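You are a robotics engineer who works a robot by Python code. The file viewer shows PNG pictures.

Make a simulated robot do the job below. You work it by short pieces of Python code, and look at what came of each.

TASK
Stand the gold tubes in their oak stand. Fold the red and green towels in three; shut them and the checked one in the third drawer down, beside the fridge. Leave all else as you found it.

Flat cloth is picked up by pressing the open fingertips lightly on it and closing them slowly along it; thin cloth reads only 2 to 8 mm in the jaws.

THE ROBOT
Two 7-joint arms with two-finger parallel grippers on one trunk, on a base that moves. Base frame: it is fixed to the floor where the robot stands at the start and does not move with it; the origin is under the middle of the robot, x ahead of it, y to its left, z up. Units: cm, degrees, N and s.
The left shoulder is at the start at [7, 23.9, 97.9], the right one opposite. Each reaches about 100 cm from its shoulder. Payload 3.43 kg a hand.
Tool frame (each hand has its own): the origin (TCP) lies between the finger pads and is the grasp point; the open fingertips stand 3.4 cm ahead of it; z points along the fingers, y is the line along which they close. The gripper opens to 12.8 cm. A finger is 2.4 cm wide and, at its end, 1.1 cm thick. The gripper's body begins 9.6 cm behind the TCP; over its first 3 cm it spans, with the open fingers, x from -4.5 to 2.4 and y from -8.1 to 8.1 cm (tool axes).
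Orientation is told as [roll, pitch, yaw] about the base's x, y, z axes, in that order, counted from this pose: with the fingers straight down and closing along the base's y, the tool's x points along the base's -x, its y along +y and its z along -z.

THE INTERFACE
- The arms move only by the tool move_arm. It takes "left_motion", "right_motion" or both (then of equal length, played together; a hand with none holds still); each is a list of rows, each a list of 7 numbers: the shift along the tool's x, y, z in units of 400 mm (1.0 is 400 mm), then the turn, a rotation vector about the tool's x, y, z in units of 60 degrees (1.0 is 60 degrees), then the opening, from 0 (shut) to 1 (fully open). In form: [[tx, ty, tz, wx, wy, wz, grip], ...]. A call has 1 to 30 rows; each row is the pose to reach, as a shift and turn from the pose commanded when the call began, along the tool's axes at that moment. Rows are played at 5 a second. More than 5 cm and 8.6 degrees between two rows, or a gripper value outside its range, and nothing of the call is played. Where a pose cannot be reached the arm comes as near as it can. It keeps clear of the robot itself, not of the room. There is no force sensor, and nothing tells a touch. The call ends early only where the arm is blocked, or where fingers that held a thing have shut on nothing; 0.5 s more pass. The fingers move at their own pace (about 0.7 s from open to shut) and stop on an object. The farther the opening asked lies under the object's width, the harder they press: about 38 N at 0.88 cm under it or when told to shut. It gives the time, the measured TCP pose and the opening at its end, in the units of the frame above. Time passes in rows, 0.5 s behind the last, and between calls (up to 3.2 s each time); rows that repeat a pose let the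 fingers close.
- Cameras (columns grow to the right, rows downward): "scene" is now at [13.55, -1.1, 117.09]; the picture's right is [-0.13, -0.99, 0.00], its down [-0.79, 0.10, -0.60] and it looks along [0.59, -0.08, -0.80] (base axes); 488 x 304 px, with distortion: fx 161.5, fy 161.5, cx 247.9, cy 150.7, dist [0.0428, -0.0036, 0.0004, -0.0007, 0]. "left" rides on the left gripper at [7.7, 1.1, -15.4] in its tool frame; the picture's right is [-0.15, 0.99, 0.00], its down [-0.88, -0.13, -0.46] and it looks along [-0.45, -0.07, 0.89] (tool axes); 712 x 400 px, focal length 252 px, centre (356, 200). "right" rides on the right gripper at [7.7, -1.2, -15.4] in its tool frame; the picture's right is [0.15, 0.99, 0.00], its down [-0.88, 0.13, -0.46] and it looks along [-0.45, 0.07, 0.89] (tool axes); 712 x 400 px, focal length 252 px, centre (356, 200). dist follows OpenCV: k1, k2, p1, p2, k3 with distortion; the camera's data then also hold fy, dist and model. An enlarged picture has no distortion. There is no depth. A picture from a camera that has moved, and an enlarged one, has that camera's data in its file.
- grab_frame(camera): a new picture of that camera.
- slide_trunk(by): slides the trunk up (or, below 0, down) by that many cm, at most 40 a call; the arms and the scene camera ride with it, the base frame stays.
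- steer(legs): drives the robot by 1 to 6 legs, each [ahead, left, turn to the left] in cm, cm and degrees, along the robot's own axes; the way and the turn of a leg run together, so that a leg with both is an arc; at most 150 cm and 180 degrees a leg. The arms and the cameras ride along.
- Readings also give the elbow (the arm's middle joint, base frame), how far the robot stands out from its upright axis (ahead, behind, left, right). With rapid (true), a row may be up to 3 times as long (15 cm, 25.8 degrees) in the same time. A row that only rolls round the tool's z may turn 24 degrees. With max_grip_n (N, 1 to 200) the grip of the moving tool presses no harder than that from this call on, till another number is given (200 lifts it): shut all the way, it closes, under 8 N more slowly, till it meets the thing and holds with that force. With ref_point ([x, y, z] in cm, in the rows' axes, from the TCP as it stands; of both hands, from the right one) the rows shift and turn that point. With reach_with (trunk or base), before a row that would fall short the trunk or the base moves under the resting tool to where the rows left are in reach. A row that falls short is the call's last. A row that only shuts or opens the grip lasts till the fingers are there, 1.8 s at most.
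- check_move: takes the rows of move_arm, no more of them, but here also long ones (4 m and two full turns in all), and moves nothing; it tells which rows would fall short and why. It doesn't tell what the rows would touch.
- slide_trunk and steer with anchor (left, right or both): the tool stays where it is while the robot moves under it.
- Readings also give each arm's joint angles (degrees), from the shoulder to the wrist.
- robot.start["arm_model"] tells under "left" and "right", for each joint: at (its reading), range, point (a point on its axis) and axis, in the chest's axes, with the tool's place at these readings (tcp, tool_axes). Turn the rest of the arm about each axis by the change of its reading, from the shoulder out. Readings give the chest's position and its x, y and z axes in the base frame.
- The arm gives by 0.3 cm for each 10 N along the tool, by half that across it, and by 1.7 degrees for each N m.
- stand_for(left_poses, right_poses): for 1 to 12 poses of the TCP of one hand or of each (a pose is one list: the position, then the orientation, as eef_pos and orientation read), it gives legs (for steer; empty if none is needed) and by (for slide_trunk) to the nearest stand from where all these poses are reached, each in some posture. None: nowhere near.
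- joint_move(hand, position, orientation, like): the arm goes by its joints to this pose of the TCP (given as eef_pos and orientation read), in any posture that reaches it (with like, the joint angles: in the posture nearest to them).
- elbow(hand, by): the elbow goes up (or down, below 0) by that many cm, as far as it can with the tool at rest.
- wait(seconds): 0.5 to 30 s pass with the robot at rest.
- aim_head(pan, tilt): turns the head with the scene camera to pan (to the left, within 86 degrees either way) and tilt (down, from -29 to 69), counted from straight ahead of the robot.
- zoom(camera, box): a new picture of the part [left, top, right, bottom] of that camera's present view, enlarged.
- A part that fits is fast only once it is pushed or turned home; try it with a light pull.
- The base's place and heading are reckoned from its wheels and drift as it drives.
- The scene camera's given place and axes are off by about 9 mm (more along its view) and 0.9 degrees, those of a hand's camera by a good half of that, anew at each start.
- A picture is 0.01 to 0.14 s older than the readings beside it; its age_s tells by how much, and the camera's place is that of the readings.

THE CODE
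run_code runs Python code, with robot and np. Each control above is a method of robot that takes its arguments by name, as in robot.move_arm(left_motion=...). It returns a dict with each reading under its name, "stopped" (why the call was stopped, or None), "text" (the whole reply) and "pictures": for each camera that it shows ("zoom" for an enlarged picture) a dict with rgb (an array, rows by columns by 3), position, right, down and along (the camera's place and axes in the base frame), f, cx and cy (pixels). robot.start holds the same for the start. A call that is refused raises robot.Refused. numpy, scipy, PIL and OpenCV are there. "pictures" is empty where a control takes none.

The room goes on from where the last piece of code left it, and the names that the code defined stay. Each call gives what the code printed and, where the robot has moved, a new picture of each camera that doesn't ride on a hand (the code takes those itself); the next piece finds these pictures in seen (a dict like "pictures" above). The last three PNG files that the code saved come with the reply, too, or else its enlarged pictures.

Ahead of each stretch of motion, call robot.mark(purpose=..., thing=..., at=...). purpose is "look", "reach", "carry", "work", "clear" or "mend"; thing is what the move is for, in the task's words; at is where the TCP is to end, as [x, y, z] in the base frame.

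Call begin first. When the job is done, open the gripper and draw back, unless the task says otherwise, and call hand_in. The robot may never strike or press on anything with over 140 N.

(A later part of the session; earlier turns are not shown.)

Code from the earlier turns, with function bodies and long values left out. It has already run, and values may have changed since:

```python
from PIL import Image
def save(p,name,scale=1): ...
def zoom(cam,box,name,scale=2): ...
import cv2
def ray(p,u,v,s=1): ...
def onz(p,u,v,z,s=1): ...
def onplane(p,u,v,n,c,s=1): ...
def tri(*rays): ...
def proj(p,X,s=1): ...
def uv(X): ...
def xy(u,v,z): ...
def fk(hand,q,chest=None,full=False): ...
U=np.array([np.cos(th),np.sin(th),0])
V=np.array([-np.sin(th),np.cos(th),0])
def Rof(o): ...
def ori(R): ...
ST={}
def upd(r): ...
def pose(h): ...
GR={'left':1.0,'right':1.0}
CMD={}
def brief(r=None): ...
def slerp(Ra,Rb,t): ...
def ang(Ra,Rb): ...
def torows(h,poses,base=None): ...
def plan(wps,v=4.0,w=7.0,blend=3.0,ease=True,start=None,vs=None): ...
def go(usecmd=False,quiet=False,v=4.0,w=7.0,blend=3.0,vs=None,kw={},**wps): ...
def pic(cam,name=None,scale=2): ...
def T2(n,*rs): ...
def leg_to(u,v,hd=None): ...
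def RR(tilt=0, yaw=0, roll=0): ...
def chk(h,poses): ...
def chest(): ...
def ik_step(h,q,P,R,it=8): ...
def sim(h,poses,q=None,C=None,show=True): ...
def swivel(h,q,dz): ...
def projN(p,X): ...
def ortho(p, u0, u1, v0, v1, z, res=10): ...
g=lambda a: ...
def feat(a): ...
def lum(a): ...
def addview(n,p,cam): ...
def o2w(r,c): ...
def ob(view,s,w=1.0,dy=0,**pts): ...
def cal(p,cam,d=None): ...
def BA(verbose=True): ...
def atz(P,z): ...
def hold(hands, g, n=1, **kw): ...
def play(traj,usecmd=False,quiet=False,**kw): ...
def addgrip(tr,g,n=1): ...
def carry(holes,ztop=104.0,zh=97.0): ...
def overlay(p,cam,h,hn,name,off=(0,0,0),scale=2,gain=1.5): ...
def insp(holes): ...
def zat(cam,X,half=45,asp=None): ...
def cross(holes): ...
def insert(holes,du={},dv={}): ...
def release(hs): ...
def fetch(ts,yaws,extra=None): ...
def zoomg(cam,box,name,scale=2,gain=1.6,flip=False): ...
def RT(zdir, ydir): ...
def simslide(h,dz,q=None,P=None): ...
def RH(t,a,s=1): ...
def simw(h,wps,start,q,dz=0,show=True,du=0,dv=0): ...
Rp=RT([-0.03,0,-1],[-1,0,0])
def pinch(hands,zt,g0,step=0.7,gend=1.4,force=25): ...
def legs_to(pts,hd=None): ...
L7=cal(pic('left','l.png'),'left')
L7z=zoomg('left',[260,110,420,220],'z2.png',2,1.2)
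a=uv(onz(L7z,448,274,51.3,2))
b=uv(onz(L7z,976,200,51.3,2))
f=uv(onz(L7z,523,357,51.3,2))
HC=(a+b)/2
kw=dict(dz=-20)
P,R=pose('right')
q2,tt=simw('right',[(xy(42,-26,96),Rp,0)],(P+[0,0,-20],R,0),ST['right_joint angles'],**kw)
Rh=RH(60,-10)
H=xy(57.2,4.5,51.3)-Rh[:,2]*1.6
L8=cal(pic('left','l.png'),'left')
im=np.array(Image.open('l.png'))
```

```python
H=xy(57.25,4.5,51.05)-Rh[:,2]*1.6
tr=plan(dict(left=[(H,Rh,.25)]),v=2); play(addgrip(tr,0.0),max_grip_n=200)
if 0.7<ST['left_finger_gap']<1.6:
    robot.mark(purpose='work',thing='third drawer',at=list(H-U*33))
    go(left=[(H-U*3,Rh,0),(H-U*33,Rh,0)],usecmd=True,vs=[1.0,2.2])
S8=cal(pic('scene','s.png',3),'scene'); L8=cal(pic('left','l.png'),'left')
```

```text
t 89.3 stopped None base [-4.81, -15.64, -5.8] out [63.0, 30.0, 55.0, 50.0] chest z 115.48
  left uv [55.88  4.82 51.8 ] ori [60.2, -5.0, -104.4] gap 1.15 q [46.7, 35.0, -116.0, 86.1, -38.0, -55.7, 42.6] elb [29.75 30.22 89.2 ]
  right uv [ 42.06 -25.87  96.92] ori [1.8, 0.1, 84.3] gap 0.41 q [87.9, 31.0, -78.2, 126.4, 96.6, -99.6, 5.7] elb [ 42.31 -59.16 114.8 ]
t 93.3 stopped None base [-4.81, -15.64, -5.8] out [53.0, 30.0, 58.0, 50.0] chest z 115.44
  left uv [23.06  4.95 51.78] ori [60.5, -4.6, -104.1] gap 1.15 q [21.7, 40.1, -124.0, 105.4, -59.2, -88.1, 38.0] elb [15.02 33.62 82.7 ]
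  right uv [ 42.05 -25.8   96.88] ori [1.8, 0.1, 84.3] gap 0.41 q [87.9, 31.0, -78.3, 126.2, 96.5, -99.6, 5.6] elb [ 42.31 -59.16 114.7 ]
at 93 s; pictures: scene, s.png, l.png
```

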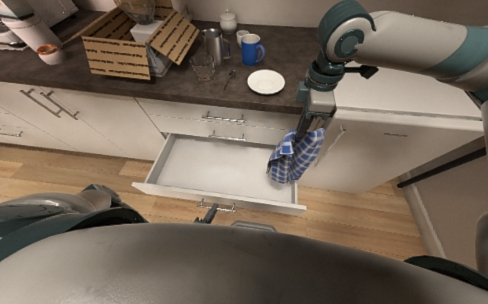

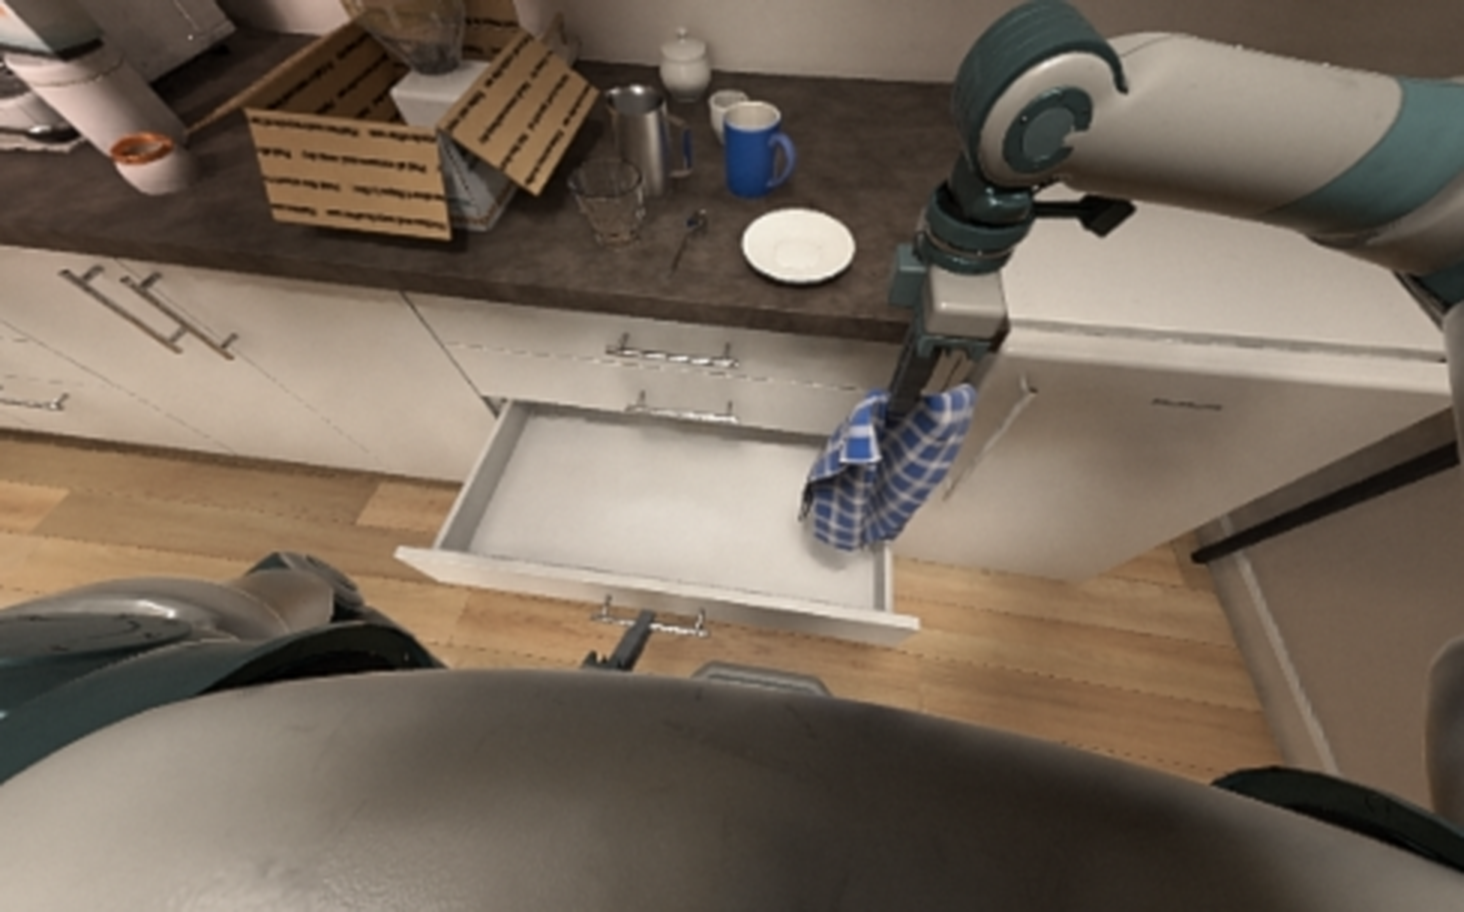

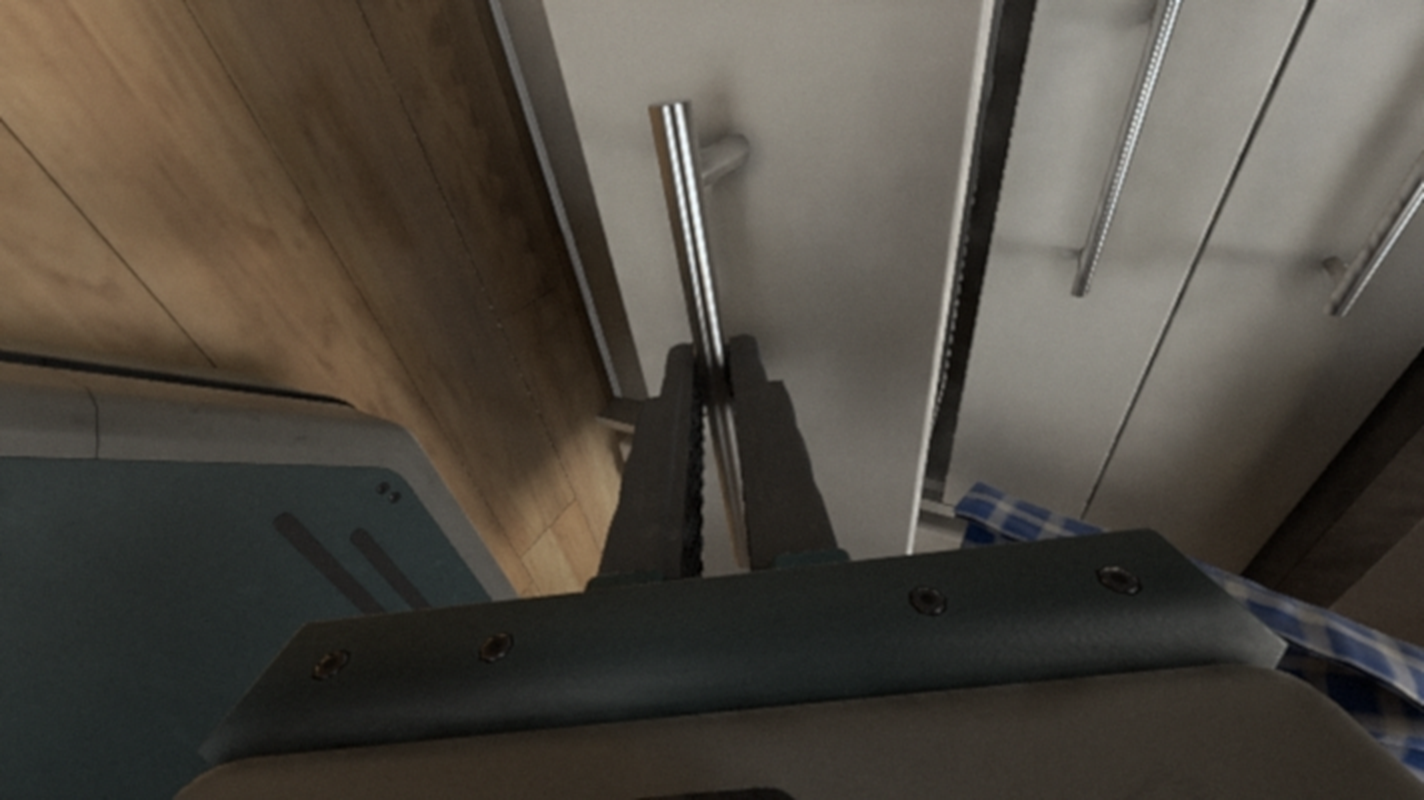

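```python
robot.mark(purpose='work',thing='third drawer',at=list(H-U*39))
go(left=[(H-U*39,Rh,0)],usecmd=True,v=1.0,kw=dict(max_grip_n=25))
print('lag',uv(pose('left')[0]-CMD['left'][0]))
Z8=zoomg('scene',[125,125,315,225],'z1.png',3,1.1); R8=cal(pic('right','r.png'),'right')
```

```text
t 95.3 stopped None base [-4.81, -15.64, -5.8] out [53.0, 30.0, 58.0, 50.0] chest z 115.43
  left uv [17.07  4.98 51.77] ori [60.7, -4.6, -104.1] gap 1.18 q [13.5, 40.4, -121.8, 104.2, -65.3, -90.4, 37.0] elb [10.39 33.75 81.6 ]
  right uv [ 42.05 -25.81  96.89] ori [1.8, 0.1, 84.3] gap 0.41 q [87.9, 31.0, -78.3, 126.2, 96.5, -99.6, 5.5] elb [ 42.31 -59.16 114.7 ]
lag [ 0.18  0.2  -0.07]
at 95 s; pictures: scene, z1.png, r.png
```

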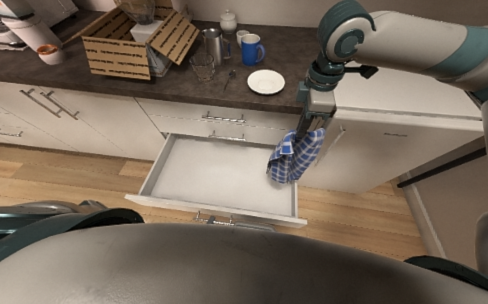

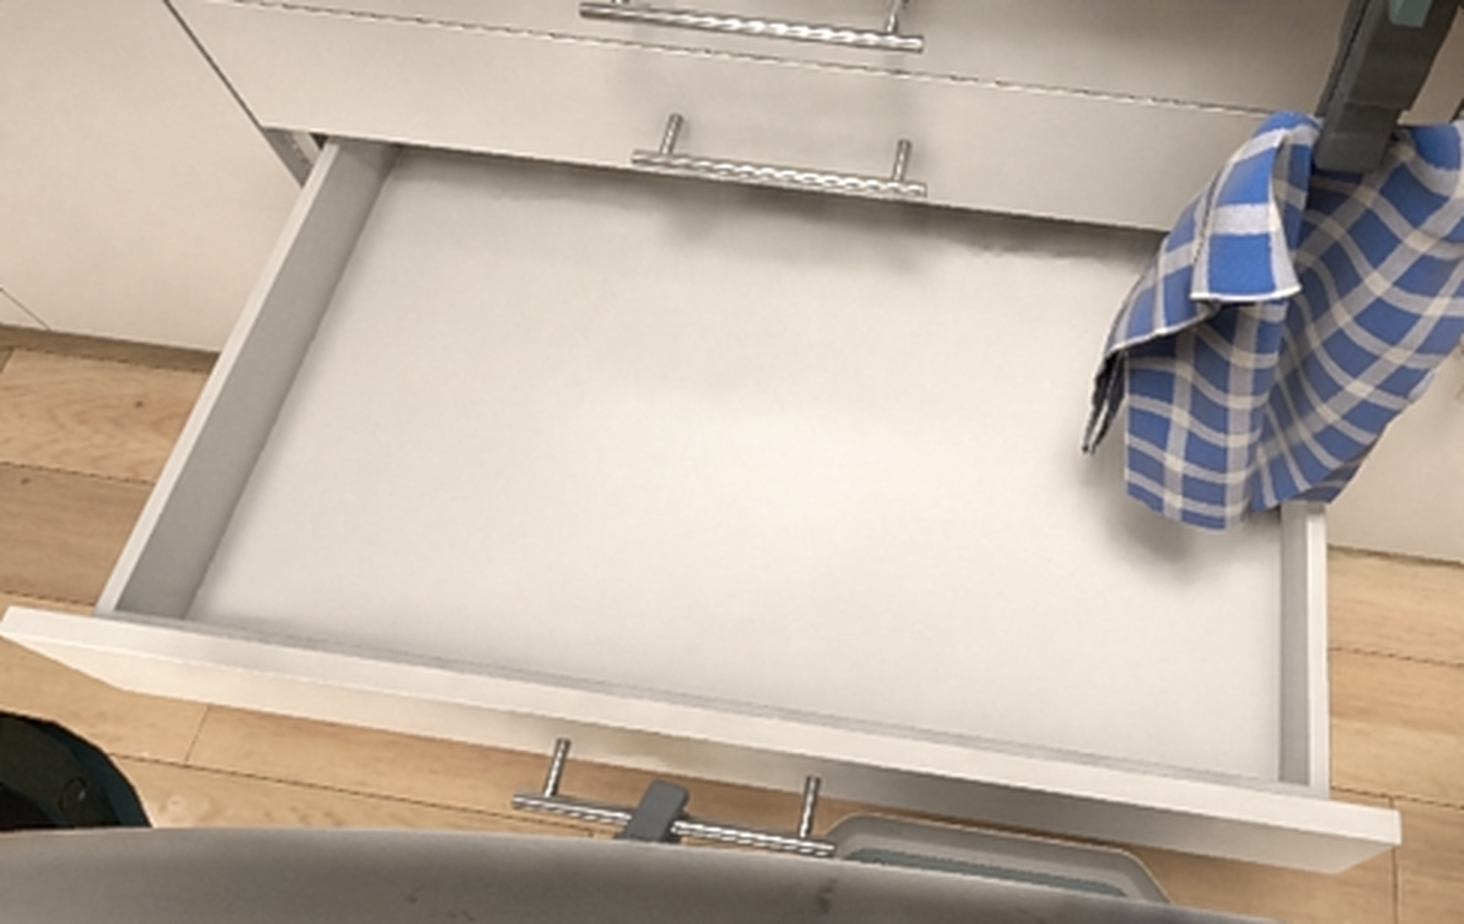

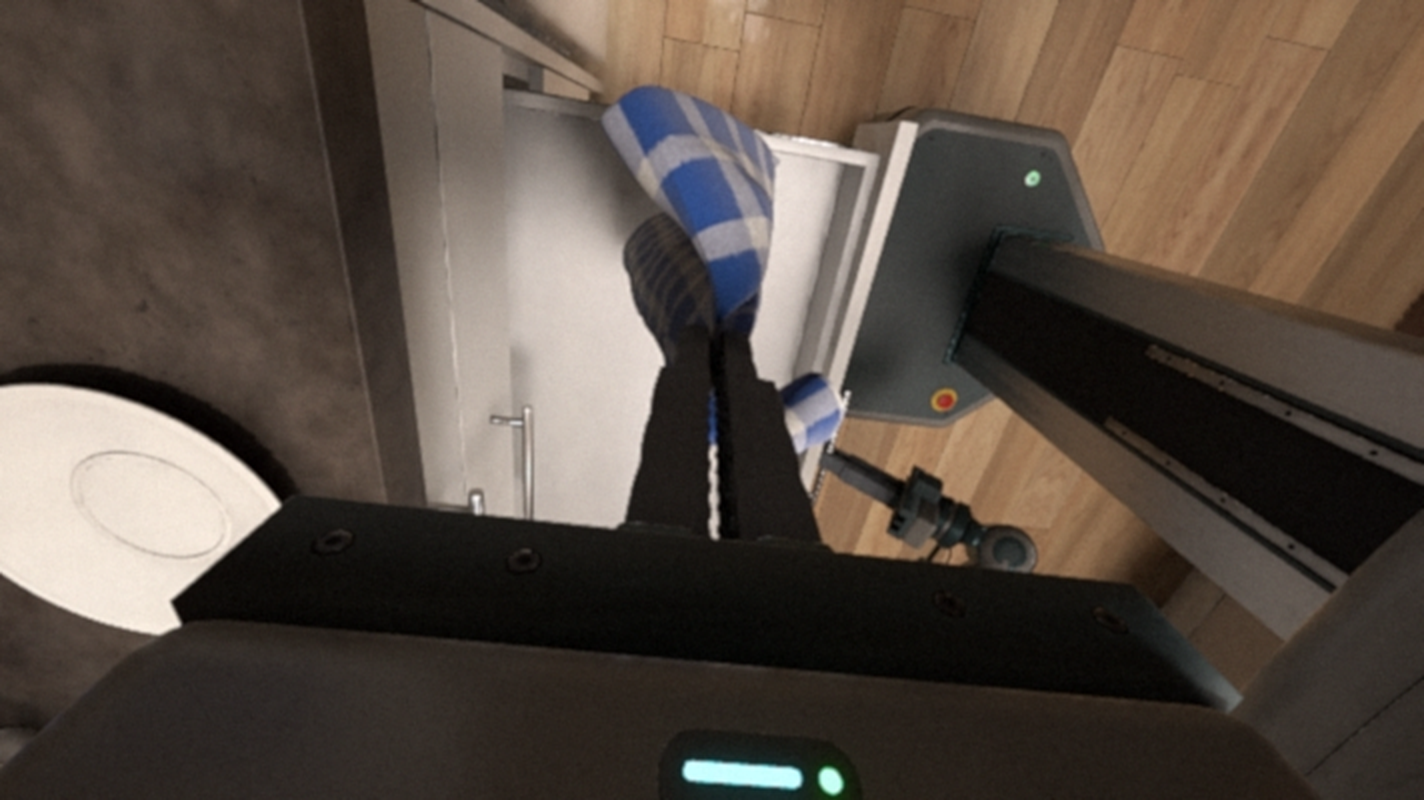

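```python
T2('floor FR',ray(Z8,1280,768,3),ray(R8,839,163,2))
T2('wall top FR in',ray(Z8,1310,786,3),ray(R8,866,166,2))
T2('panel top R out',ray(Z8,1400,841,3),ray(R8,918,124,2))
T2('panel top R in',ray(Z8,1400,812,3),ray(R8,900,121,2))
R8z=zoomg('right',[370,170,440,235],'z2.png',2,1.5)
Z8c=zoomg('scene',[262,120,332,190],'z1.png',3,1.5)
```

```text
floor FR uv [ 27.   -33.21  50.25] [0.13, 0.13]
wall top FR in uv [ 25.3  -33.61  55.1 ] [0.16, 0.16]
panel top R out uv [ 22.41 -37.79  58.21] [0.08, 0.08]
panel top R in uv [ 24.03 -37.89  57.83] [0.18, 0.18]
at 95 s; pictures: z2.png, z1.png
```

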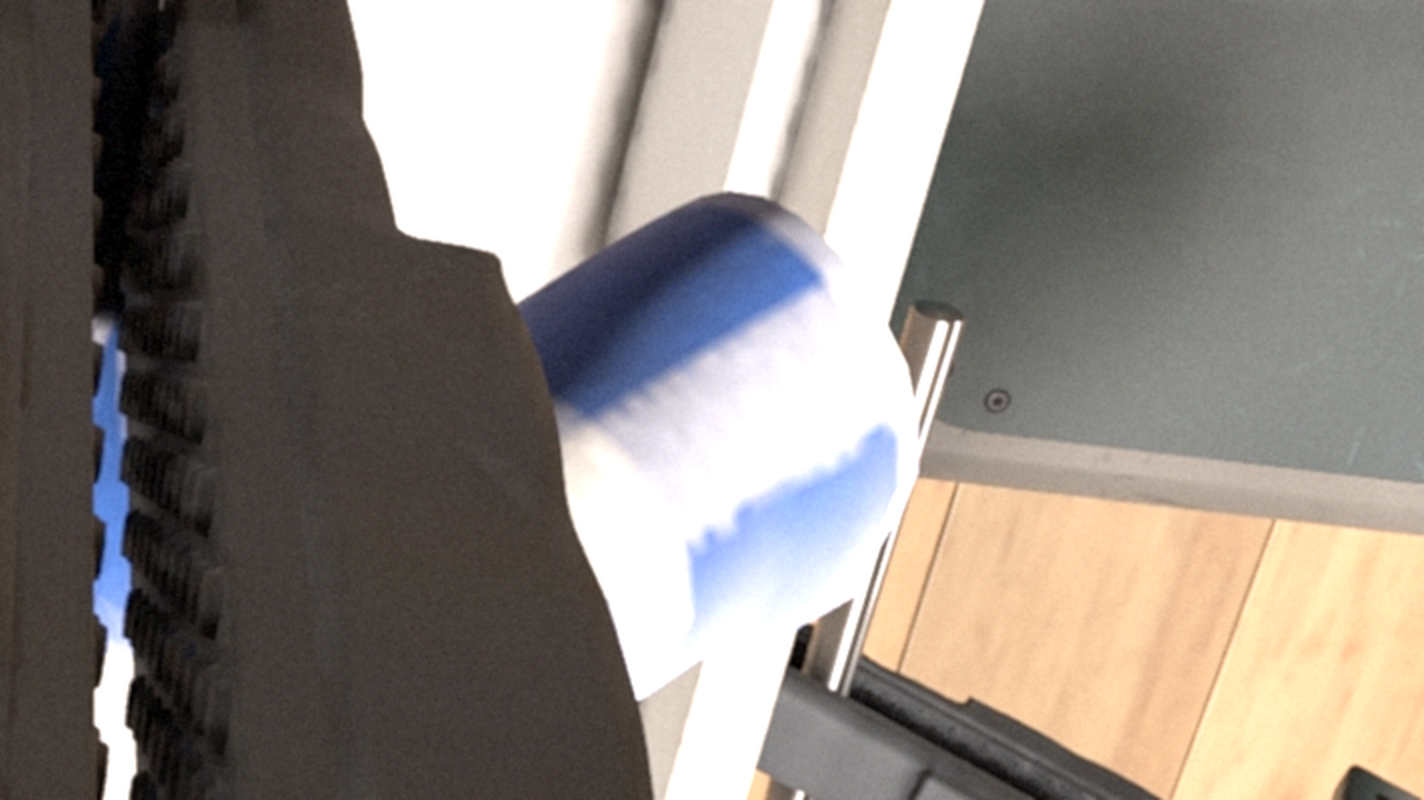

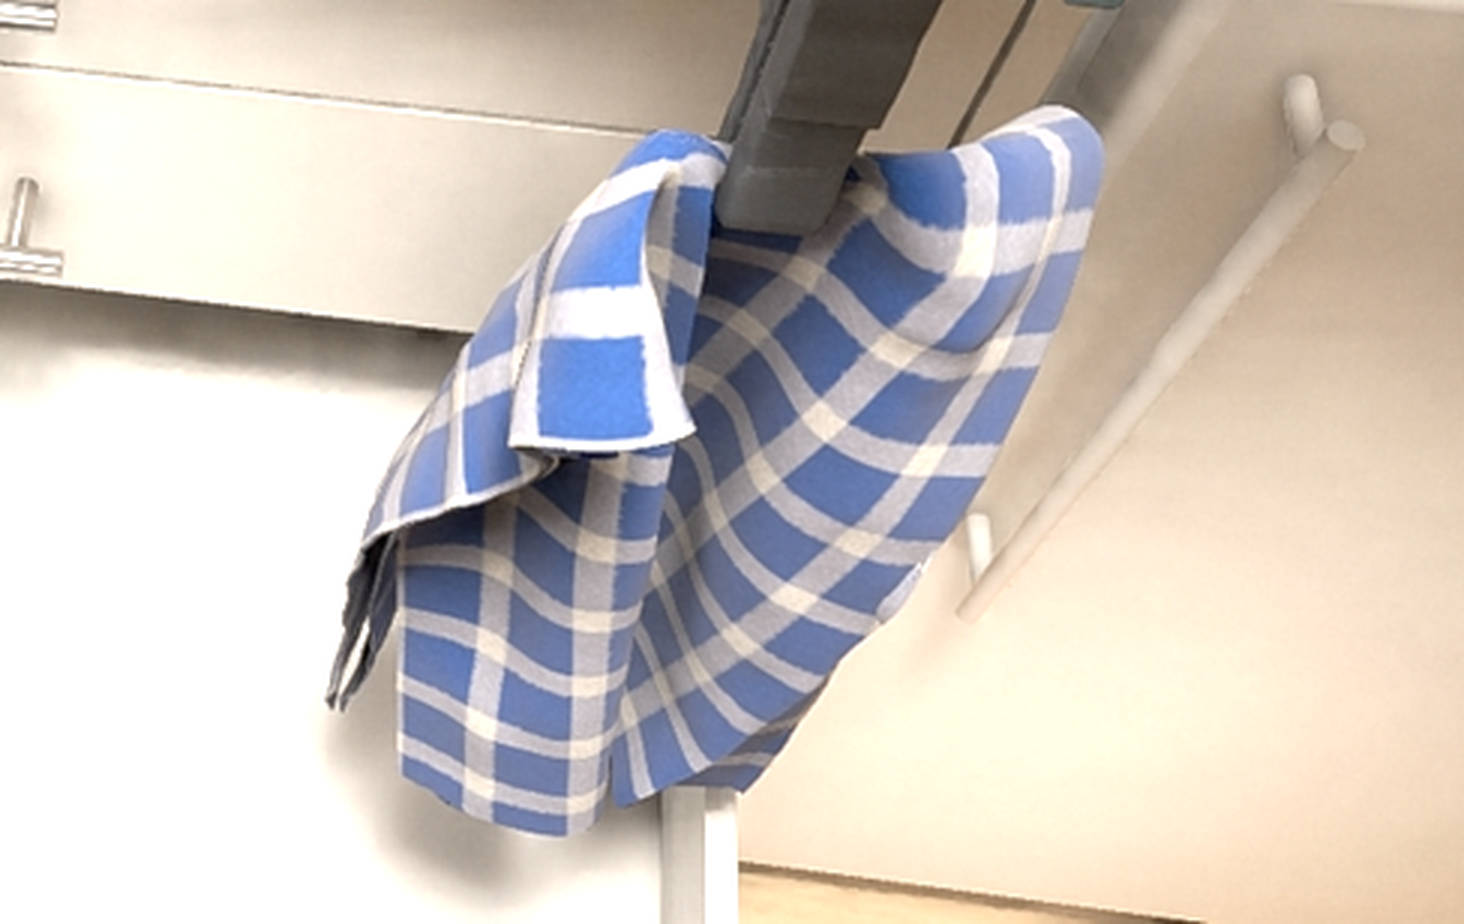

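```python
print(uv(onplane(R8,839,163,U,25.5,2)),uv(onplane(R8,839,163,V,-33.6,2)),uv(onplane(R8z,650,40,U,25.5,2)))
a=uv(onz(Z8,116,610,55.1,3));print('left wall top in',a,uv(onz(Z8,336,142,55.1,3)))
print(uv(onplane(Z8,190,617,V,a[1],3)),uv(onplane(Z8,400,152,V,a[1],3)),uv(onplane(Z8,1280,600,V,-33.6,3)))
T2('c1',ray(R8z,735,193,2),ray(Z8c,693,430,3));T2('c2',ray(R8z,858,596,2),ray(Z8c,510,445,3));T2('c3',ray(R8z,905,380,2),ray(Z8c,630,447,3))
T2('right corner',ray(R8,603,120,2),ray(Z8c,1050,108,3))
```

```text
[ 25.5  -33.33  44.87] [-200.32  -33.6  -794.47] [ 25.5  -10.08  47.03]
left wall top in [25.57 40.86 55.1 ] [63.02 41.37 55.1 ]
[27.4  40.86 47.49] [67.92 40.86 47.49] [ 38.6  -33.6   48.06]
c1 uv [ 36.72 -24.74  91.01] [0.16, 0.16]
c2 uv [ 35.21 -20.92  91.19] [0.44, 0.44]
c3 uv [ 35.43 -23.38  91.68] [0.16, 0.16]
right corner uv [ 46.73 -33.51  92.17] [0.1, 0.1]
at 95 s; pictures: none, as the robot has not moved
```

```python
robot.mark(purpose='clear',thing='third drawer',at=list(xy(36,33,80)))
hold(['left'],0.25,quiet=True)
P,R=pose('left'); Rl=RR(10,-35)
wl=[(P-R[:,2]*3.5+[0,0,1],R,.25),(xy(16,16,68),slerp(R,Rl,.35),.3),(xy(37,33,78),Rl,.35)]
wr=[(xy(42,-24,97),Rp,0),(xy(41.5,-12,93),RR(0,50),0),(xy(41,8,88),RR(0,0,0),0)]
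simw('left',wl,(P,R,.25),ST['left_joint angles']); q,_=simw('right',wr,(*pose('right'),0),ST['right_joint angles'])
Re=RT([0,np.sin(np.radians(20)),-np.cos(np.radians(20))],[0,1,0])
simw('right',[(xy(41,-27,51.6),Re,0)],wr[-1],q)
robot.mark(purpose='carry',thing='checked towel',at=list(xy(41,-27,51.6)))
go(left=wl,right=wr,vs=[2.5,3,3],w=6)
S9=zoomg('scene',[150,80,330,215],'z1.png',3,1.2); L9=cal(pic('left','l.png'),'left'); R9=cal(pic('right','r.png'),'right')
```

```text
qend [ 64.  90. -90. 124.  75. -59.   1.] min [  12.   41. -123.  107.  -67.  -93.    1.] max [ 64.  93. -90. 144.  75. -51.  43.] 
   elb end [  7.  51. 114.] min [ 4. 34. 82.] max [ 10.  51. 115.] wr [ 34.  35. 101.] err 3.81 maxstep 22.0
 qend [ 82. -15. -88.  86.  82. -94. 101.] min [ 82. -15. -88.  86.  82. -99.   7.] max [ 88.  29. -79. 125.  96. -94. 101.] 
   elb end [ 44. -26. 110.] min [ 43. -58. 110.] max [ 47. -26. 115.] wr [ 41.   8. 112.] err 0.0 maxstep 8.0
 qend [  52.   35. -106.   97.   56.  -41.   73.] min [  52.  -12. -106.   89.   54.  -92.   73.] max [ 81.  35. -89. 109.  81. -41. 102.] 
   elb end [ 32. -62.  92.] min [ 32. -62.  92.] max [ 45. -27. 109.] wr [ 41. -35.  74.] err 0.0 maxstep 6.0
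!! None ['left hand out of reach, approached as far as the arm can: row 10 (row 10: joint 4 at its end (1 is at the shoulder); short by 0.9 cm and 2.0 degrees)']
t 99.3 stopped None base [-4.81, -15.64, -5.8] out [57.0, 30.0, 71.0, 35.0] chest z 115.4
  left uv [17.08 16.86 68.16] ori [38.8, -15.1, -81.4] gap 3.77 q [19.1, 71.9, -118.3, 144.0, -49.8, -81.2, 41.3] elb [ 7.82 47.86 99.8 ]
  right uv [ 41.52 -10.49  92.64] ori [0.3, -0.2, 40.0] gap 0.41 q [85.8, 9.8, -84.0, 115.0, 88.3, -96.1, 58.9] elb [ 46.66 -43.94 112.7 ]
at 101 s; pictures: scene, z1.png, l.png, r.png
```

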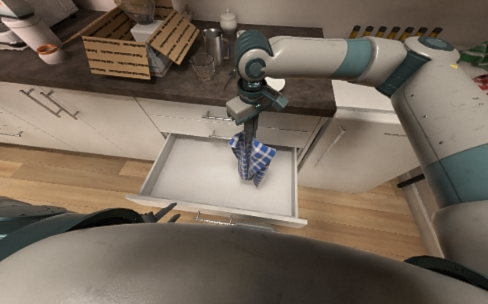

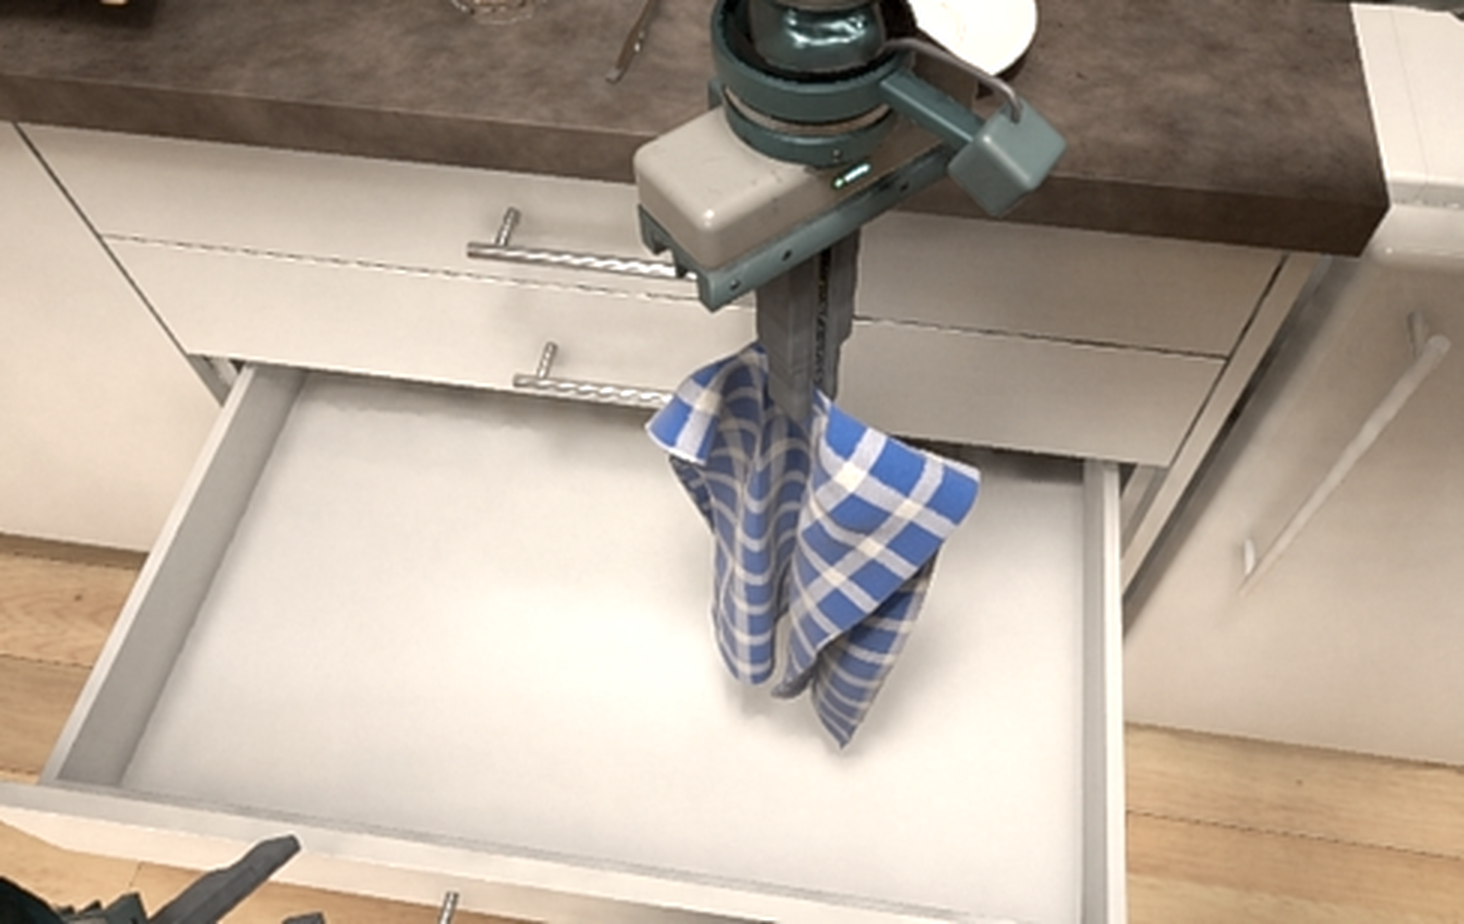

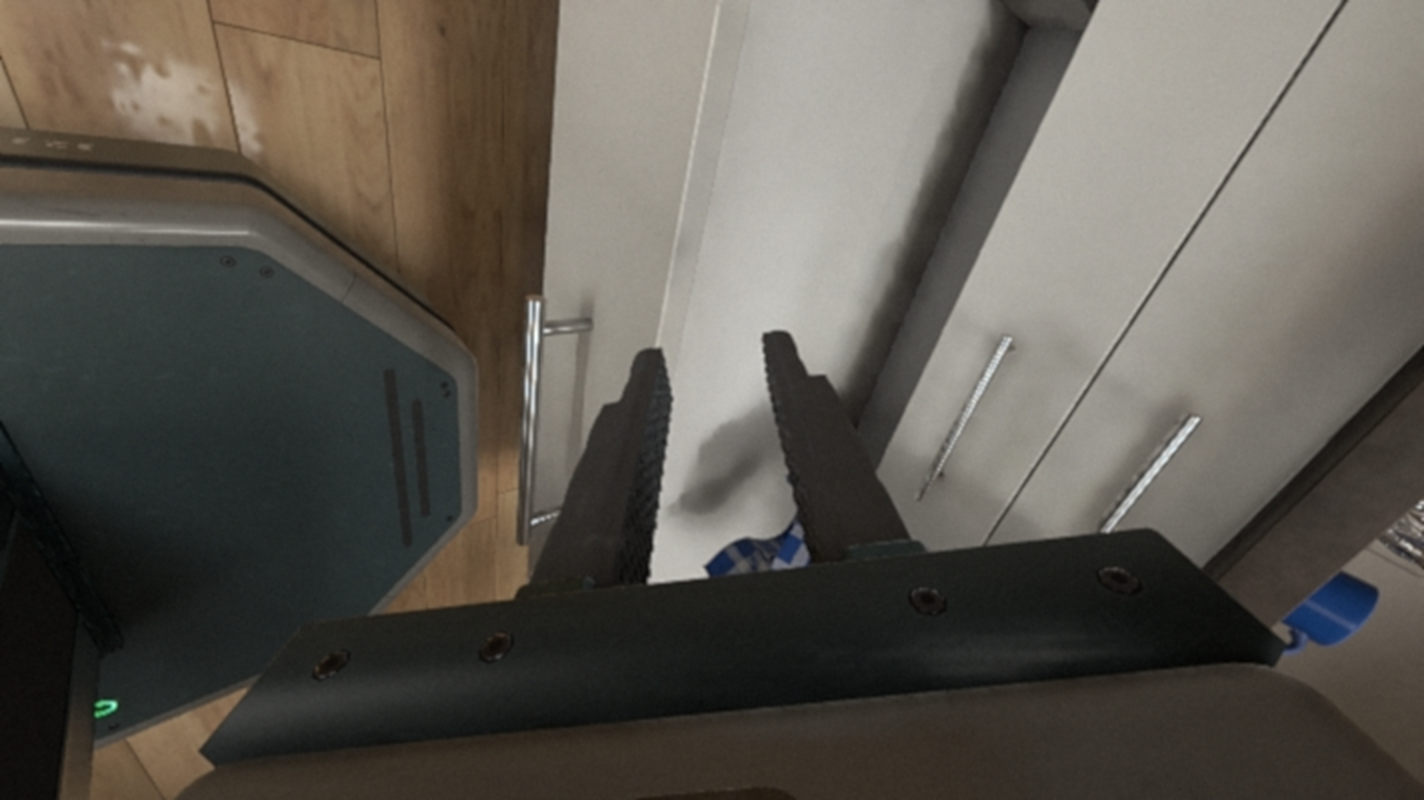

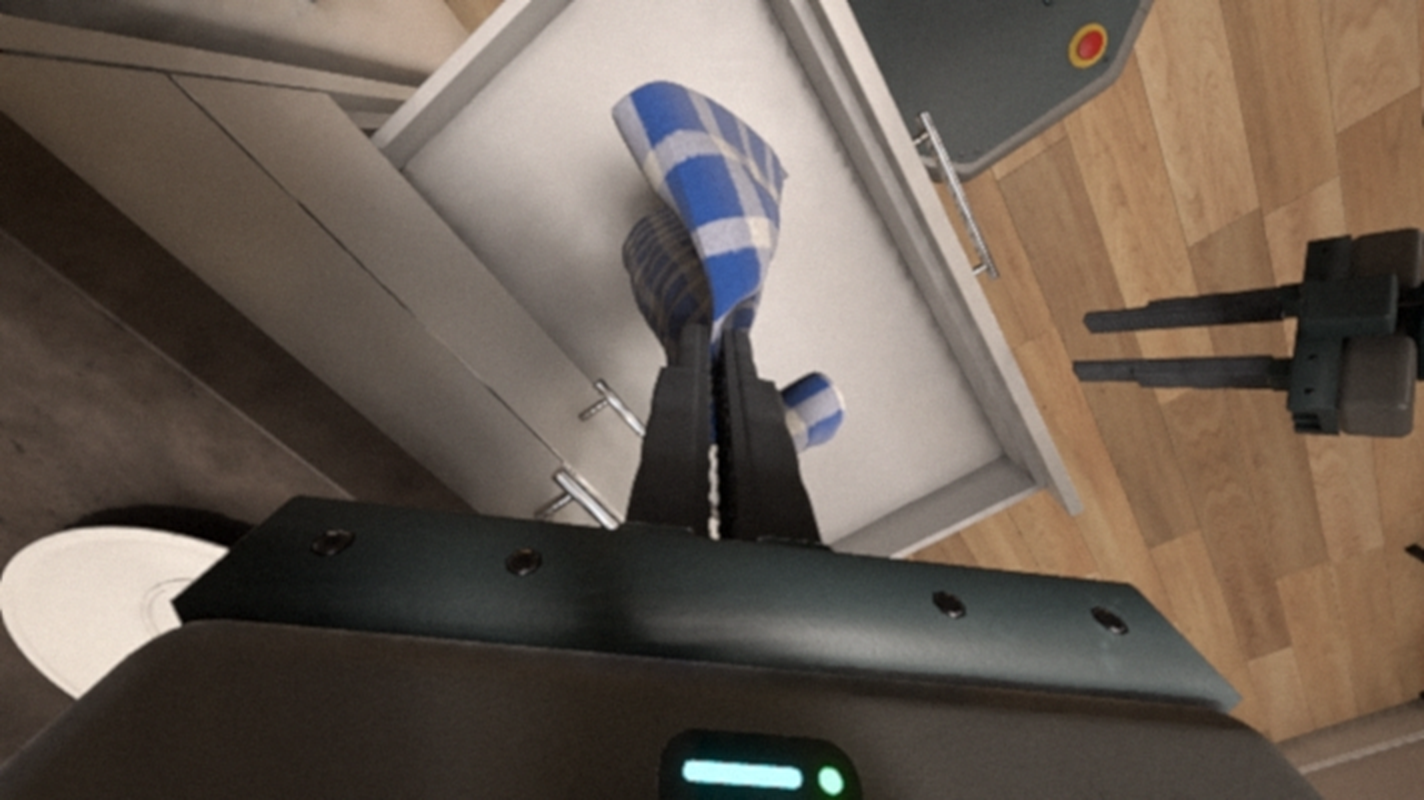

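```python
def play(traj,usecmd=False,quiet=False,**kw):
    hs=list(traj); n=len(traj[hs[0]]); i=0
    while i<n:
        j=min(n,i+30)
        args={h+'_motion':torows(h,traj[h][i:j],CMD[h] if (usecmd or i>0) and h in CMD else None) for h in hs}
        r=upd(robot.move_arm(**args,**kw))
        for h in hs: CMD[h]=traj[h][j-1][:2]; GR[h]=traj[h][j-1][2]
        extra=[l for l in r['text'].split('\n') if not any(l.startswith(k) for k in('time_s','left_','right_','trunk','robot x','stands','chest','head','left joints allow','right joints allow'))]
        if r['stopped'] or extra:
            print('!!',r['stopped'],extra)
            if r['stopped'] or any('reach' in l or 'short' in l for l in extra):
                CMD.clear(); brief(); raise RuntimeError('move ended early')
        i=j
    if not quiet: brief()
    return r
def simtr(tr,show=True):
    c,A=chest(); bad=False
    for h,t in tr.items():
        q=np.array(ST[h+'_joint angles'],float);Q=[];E=[];er=[]
        for P,R,g in t:
            q,e=ik_step(h,q,A.T@(P-c),A.T@R);Q.append(q);E.append(uv(c+A@fk(h,q,full=True)[2][3]));er.append(e)
        Q=np.array(Q);E=np.array(E); b=max(er)>.15 or (h=='right' and E[:,1].min()<WALL+9.5); bad|=b
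        if show or b: print('sim',h,'min',Q.min(0).round(),'max',Q.max(0).round(),'elb min',E.min(0).round(),'max',E.max(0).round(),'err',round(max(er),2),'BAD' if b else '')
    return not bad
WALL=-134.5
def go(usecmd=False,quiet=False,v=4.0,w=7.0,blend=3.0,vs=None,kw={},dry=False,force=False,**wps):
    st={h:(*CMD[h],GR[h]) for h in wps if h in CMD} if usecmd else None
    tr=plan(wps,v=v,w=w,blend=blend,vs=vs,start=st)
    ok=simtr(tr,show=dry)
    if dry: return tr
    if not ok and not force: raise RuntimeError('sim says no')
    return play(tr,usecmd=usecmd,quiet=quiet,**kw)
CMD.clear(); GR['left']=0.3
c1=T2('c1',ray(R9,818,374,2),ray(S9,705,461,3));c2=T2('c2',ray(R9,835,437,2),ray(S9,646,430,3))
T2('floor FL',ray(R9,1003,455,2),ray(Z8,188,622,3)); print(uv(onplane(R9,1003,455,U,25.5,2)),uv(onplane(R9,1003,455,V,40.9,2)),'back',uv(onplane(L9,1026,28,V,40.9,2)))
T2('tail',ray(S9,843,748,3),ray(L9,707,570,2))
```

```text
c1 uv [38.59 -6.07 87.1 ] [0.08, 0.08]
c2 uv [39.59 -2.96 87.7 ] [0.01, 0.01]
floor FL uv [26.65 39.77 48.98] [0.13, 0.13]
[25.5  45.49 42.81] [26.36 40.9  47.63] back [75.56 40.9  47.17]
tail uv [ 35.56 -14.63  55.81] [0.35, 0.35]
at 101 s; pictures: none, as the robot has not moved
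```

```python
Pr,Rr=pose('right'); d=xy(3.5,-1.5,-4)
Gp=xy(39.9,-5.2,88.1)+d; Rg=RR(55,-45)
P,R=pose('left')
robot.mark(purpose='reach',thing='checked towel',at=list(Gp-Rg[:,2]*1.8))
W=dict(left=[(xy(29,13,72),slerp(R,Rg,.5),.4),(Gp-Rg[:,2]*8,Rg,.45)],right=[(Pr+d*.5,Rr,0),(Pr+d,Rr,0)])
go(dry=True,**W); go(v=3.5,**W)
LA=zoomg('left',[216,60,496,260],'l.png',2,1.5); SA=zoomg('scene',[205,110,290,190],'z1.png',3,1.4); RA=cal(pic('right','r.png'),'right')
```

```text
sim left min [  22.   66. -117.  144.  -46.  -76.   43.] max [ 60.  79. -93. 144.  12. -49.  61.] elb min [  8.  46. 101.] max [ 22.  50. 106.] err 9.92 BAD
sim right min [ 83.  10. -87. 110.  84. -96.  51.] max [ 85.  13. -84. 114.  88. -94.  58.] elb min [ 46. -46. 110.] max [ 47. -44. 112.] err 0.0 
sim left min [  22.   66. -117.  144.  -46.  -77.   43.] max [ 60.  79. -93. 144.  12. -49.  61.] elb min [  8.  46. 101.] max [ 22.  50. 106.] err 9.92 BAD
Traceback (most recent call last):
  File "code49", line 7, in <module>
    go(dry=True,**W); go(v=3.5,**W)
                      ~~^^^^^^^^^^^
  File "code48", line 32, in go
    if not ok and not force: raise RuntimeError('sim says no')
                             ^^^^^^^^^^^^^^^^^^^^^^^^^^^^^^^^^
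RuntimeError: sim says no
at 101 s; pictures: none, as the robot has not moved
```

```python
pts=fk('left',[0,0,0,144,0,0,0],full=True)[2];print('min dist',np.linalg.norm(pts[5]-pts[1]),'shoulder',uv(chest()[0]+chest()[1]@pts[1]))
d=xy(5,-2,-5); Gp=xy(39.9,-5.2,88.1)+d; Rg=RR(48,-62)
W=dict(left=[(xy(31,14,67),slerp(R,Rg,.5),.4),(xy(39,3,80),Rg,.45),(Gp-Rg[:,2]*7,Rg,.45)],right=[(Pr+d*.4,Rr,0),(Pr+d*.9,Rr,0),(Pr+d,Rr,0)])
tr=go(dry=True,**W); print(uv(W['left'][-1][0]))
```

```text
min dist 31.092446849321746 shoulder [  3.95   8.24 115.4 ]
sim left min [  23.   63. -117.  136.  -45.  -75.   30.] max [  82.   77. -106.  144.   44.  -26.   44.] elb min [  8.  45. 101.] max [ 26.  49. 111.] err 0.01 
sim right min [ 82.  10. -87. 108.  83. -96.  49.] max [ 85.  13. -84. 114.  88. -93.  58.] elb min [ 46. -46. 110.] max [ 47. -44. 112.] err 0.0 
[42.46 -2.61 87.78]
at 101 s; pictures: none, as the robot has not moved
```

```python
robot.mark(purpose='reach',thing='checked towel',at=list(Gp-Rg[:,2]*1.8))
go(v=3.5,**W)
LA=zoomg('left',[216,60,496,260],'l.png',2,1.5); SA=zoomg('scene',[205,110,290,190],'z1.png',3,1.4); RA=cal(pic('right','r.png'),'right')
```

```text
t 105.0 stopped None base [-4.81, -15.64, -5.8] out [57.0, 30.0, 68.0, 36.0] chest z 115.46
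  left uv [42.31 -2.72 87.82] ori [-0.2, -48.0, -68.0] gap 5.76 q [82.1, 62.8, -106.3, 141.9, 43.5, -35.3, 34.7] elb [ 26.04  44.71 111.5 ]
  right uv [ 46.53 -12.47  87.69] ori [0.3, -0.2, 40.1] gap 0.41 q [82.1, 13.3, -87.0, 109.1, 82.9, -93.2, 49.4] elb [ 46.03 -46.52 109.8 ]
at 105 s; pictures: scene, l.png, z1.png, r.png
```

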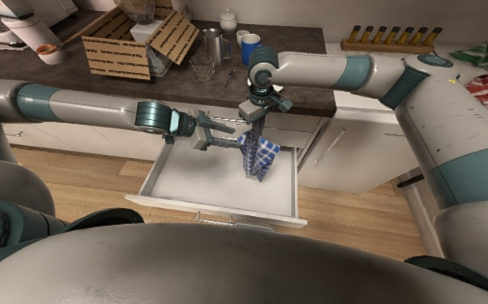

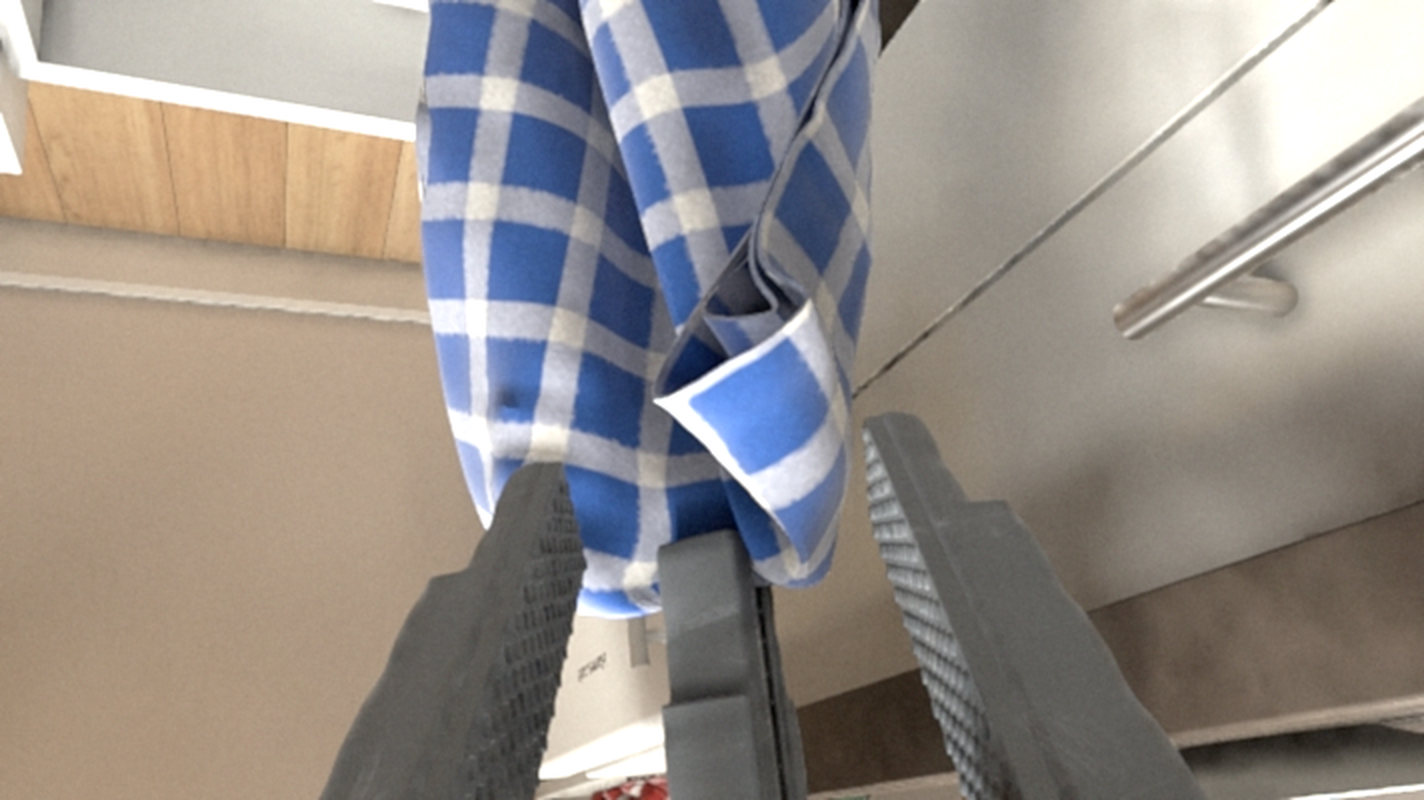

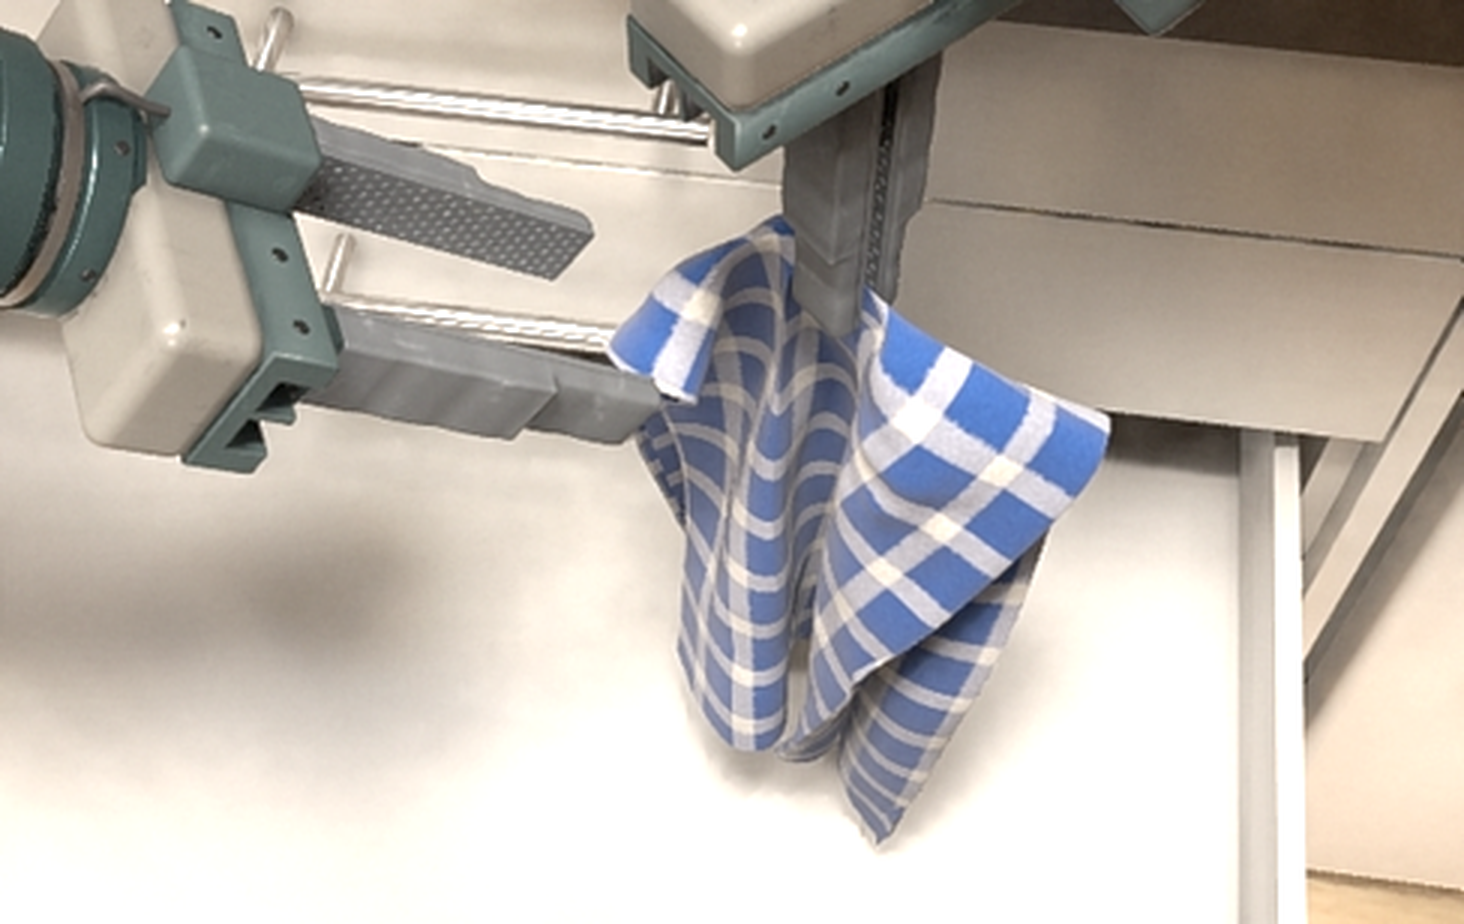

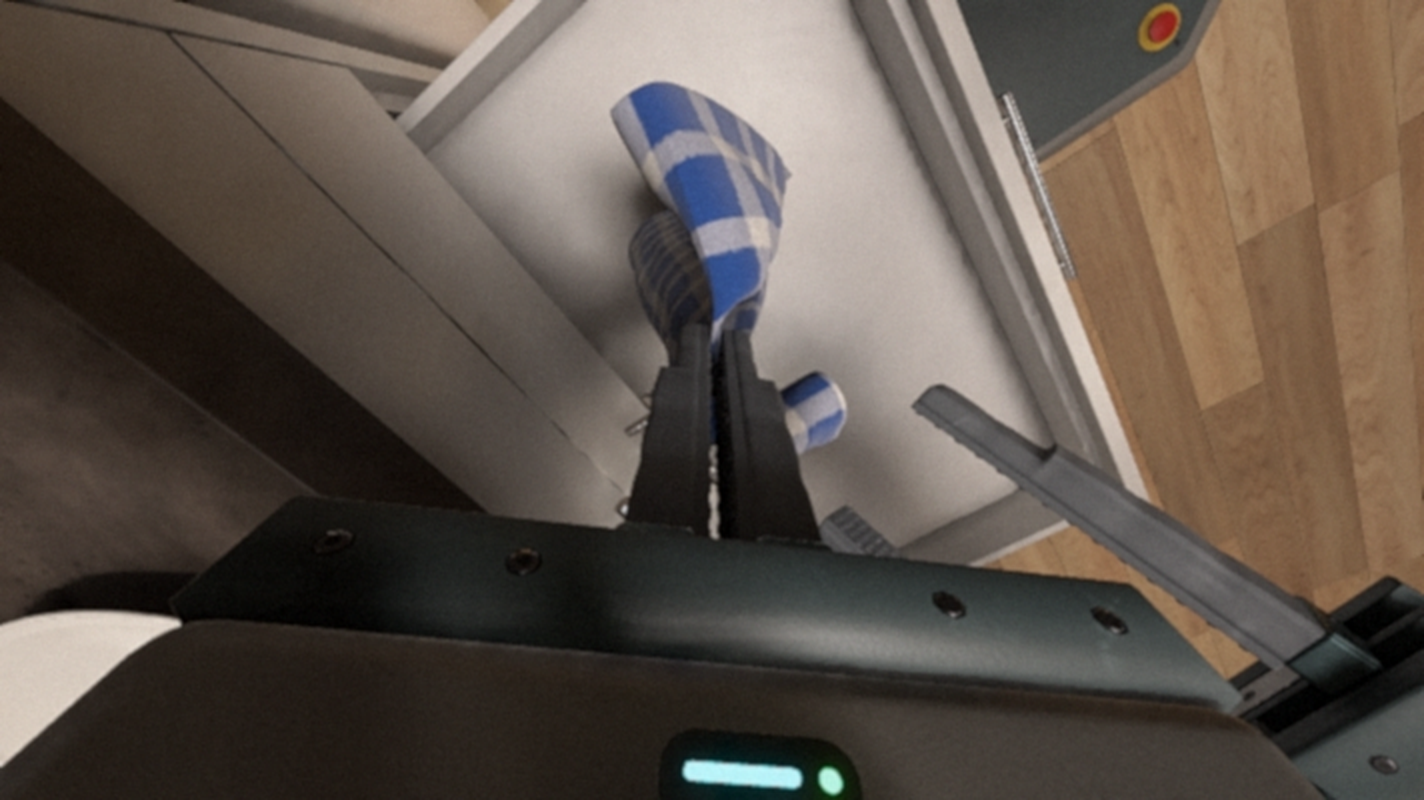

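```python
c1=T2('c1',ray(LA,655,401,2),ray(SA,696,400,3));c2=T2('c2',ray(LA,812,301,2),ray(SA,607,352,3));c3=T2('stripe x',ray(LA,775,503,2),ray(SA,700,303,3));c4=T2('root',ray(LA,805,580,2),ray(SA,770,222,3))
P,R=pose('left')
for c in(c1,c2,c3,c4,pose('right')[0]-[0,0,3.4]): print(R.T@(c-P))
```

```text
c1 uv [43.54 -8.09 82.03] [0.05, 0.05]
c2 uv [45.94 -4.56 81.02] [0.19, 0.19]
stripe x uv [46.04 -7.87 84.49] [0.29, 0.29]
root uv [48.06 -9.97 86.03] [0.07, 0.07]
[ 0.75 -1.4   7.82]
[2.83 2.37 7.01]
[-1.73  0.91  6.9 ]
[-4.75  1.71  7.95]
[-4.46 -0.8  10.23]
at 105 s; pictures: none, as the robot has not moved
```

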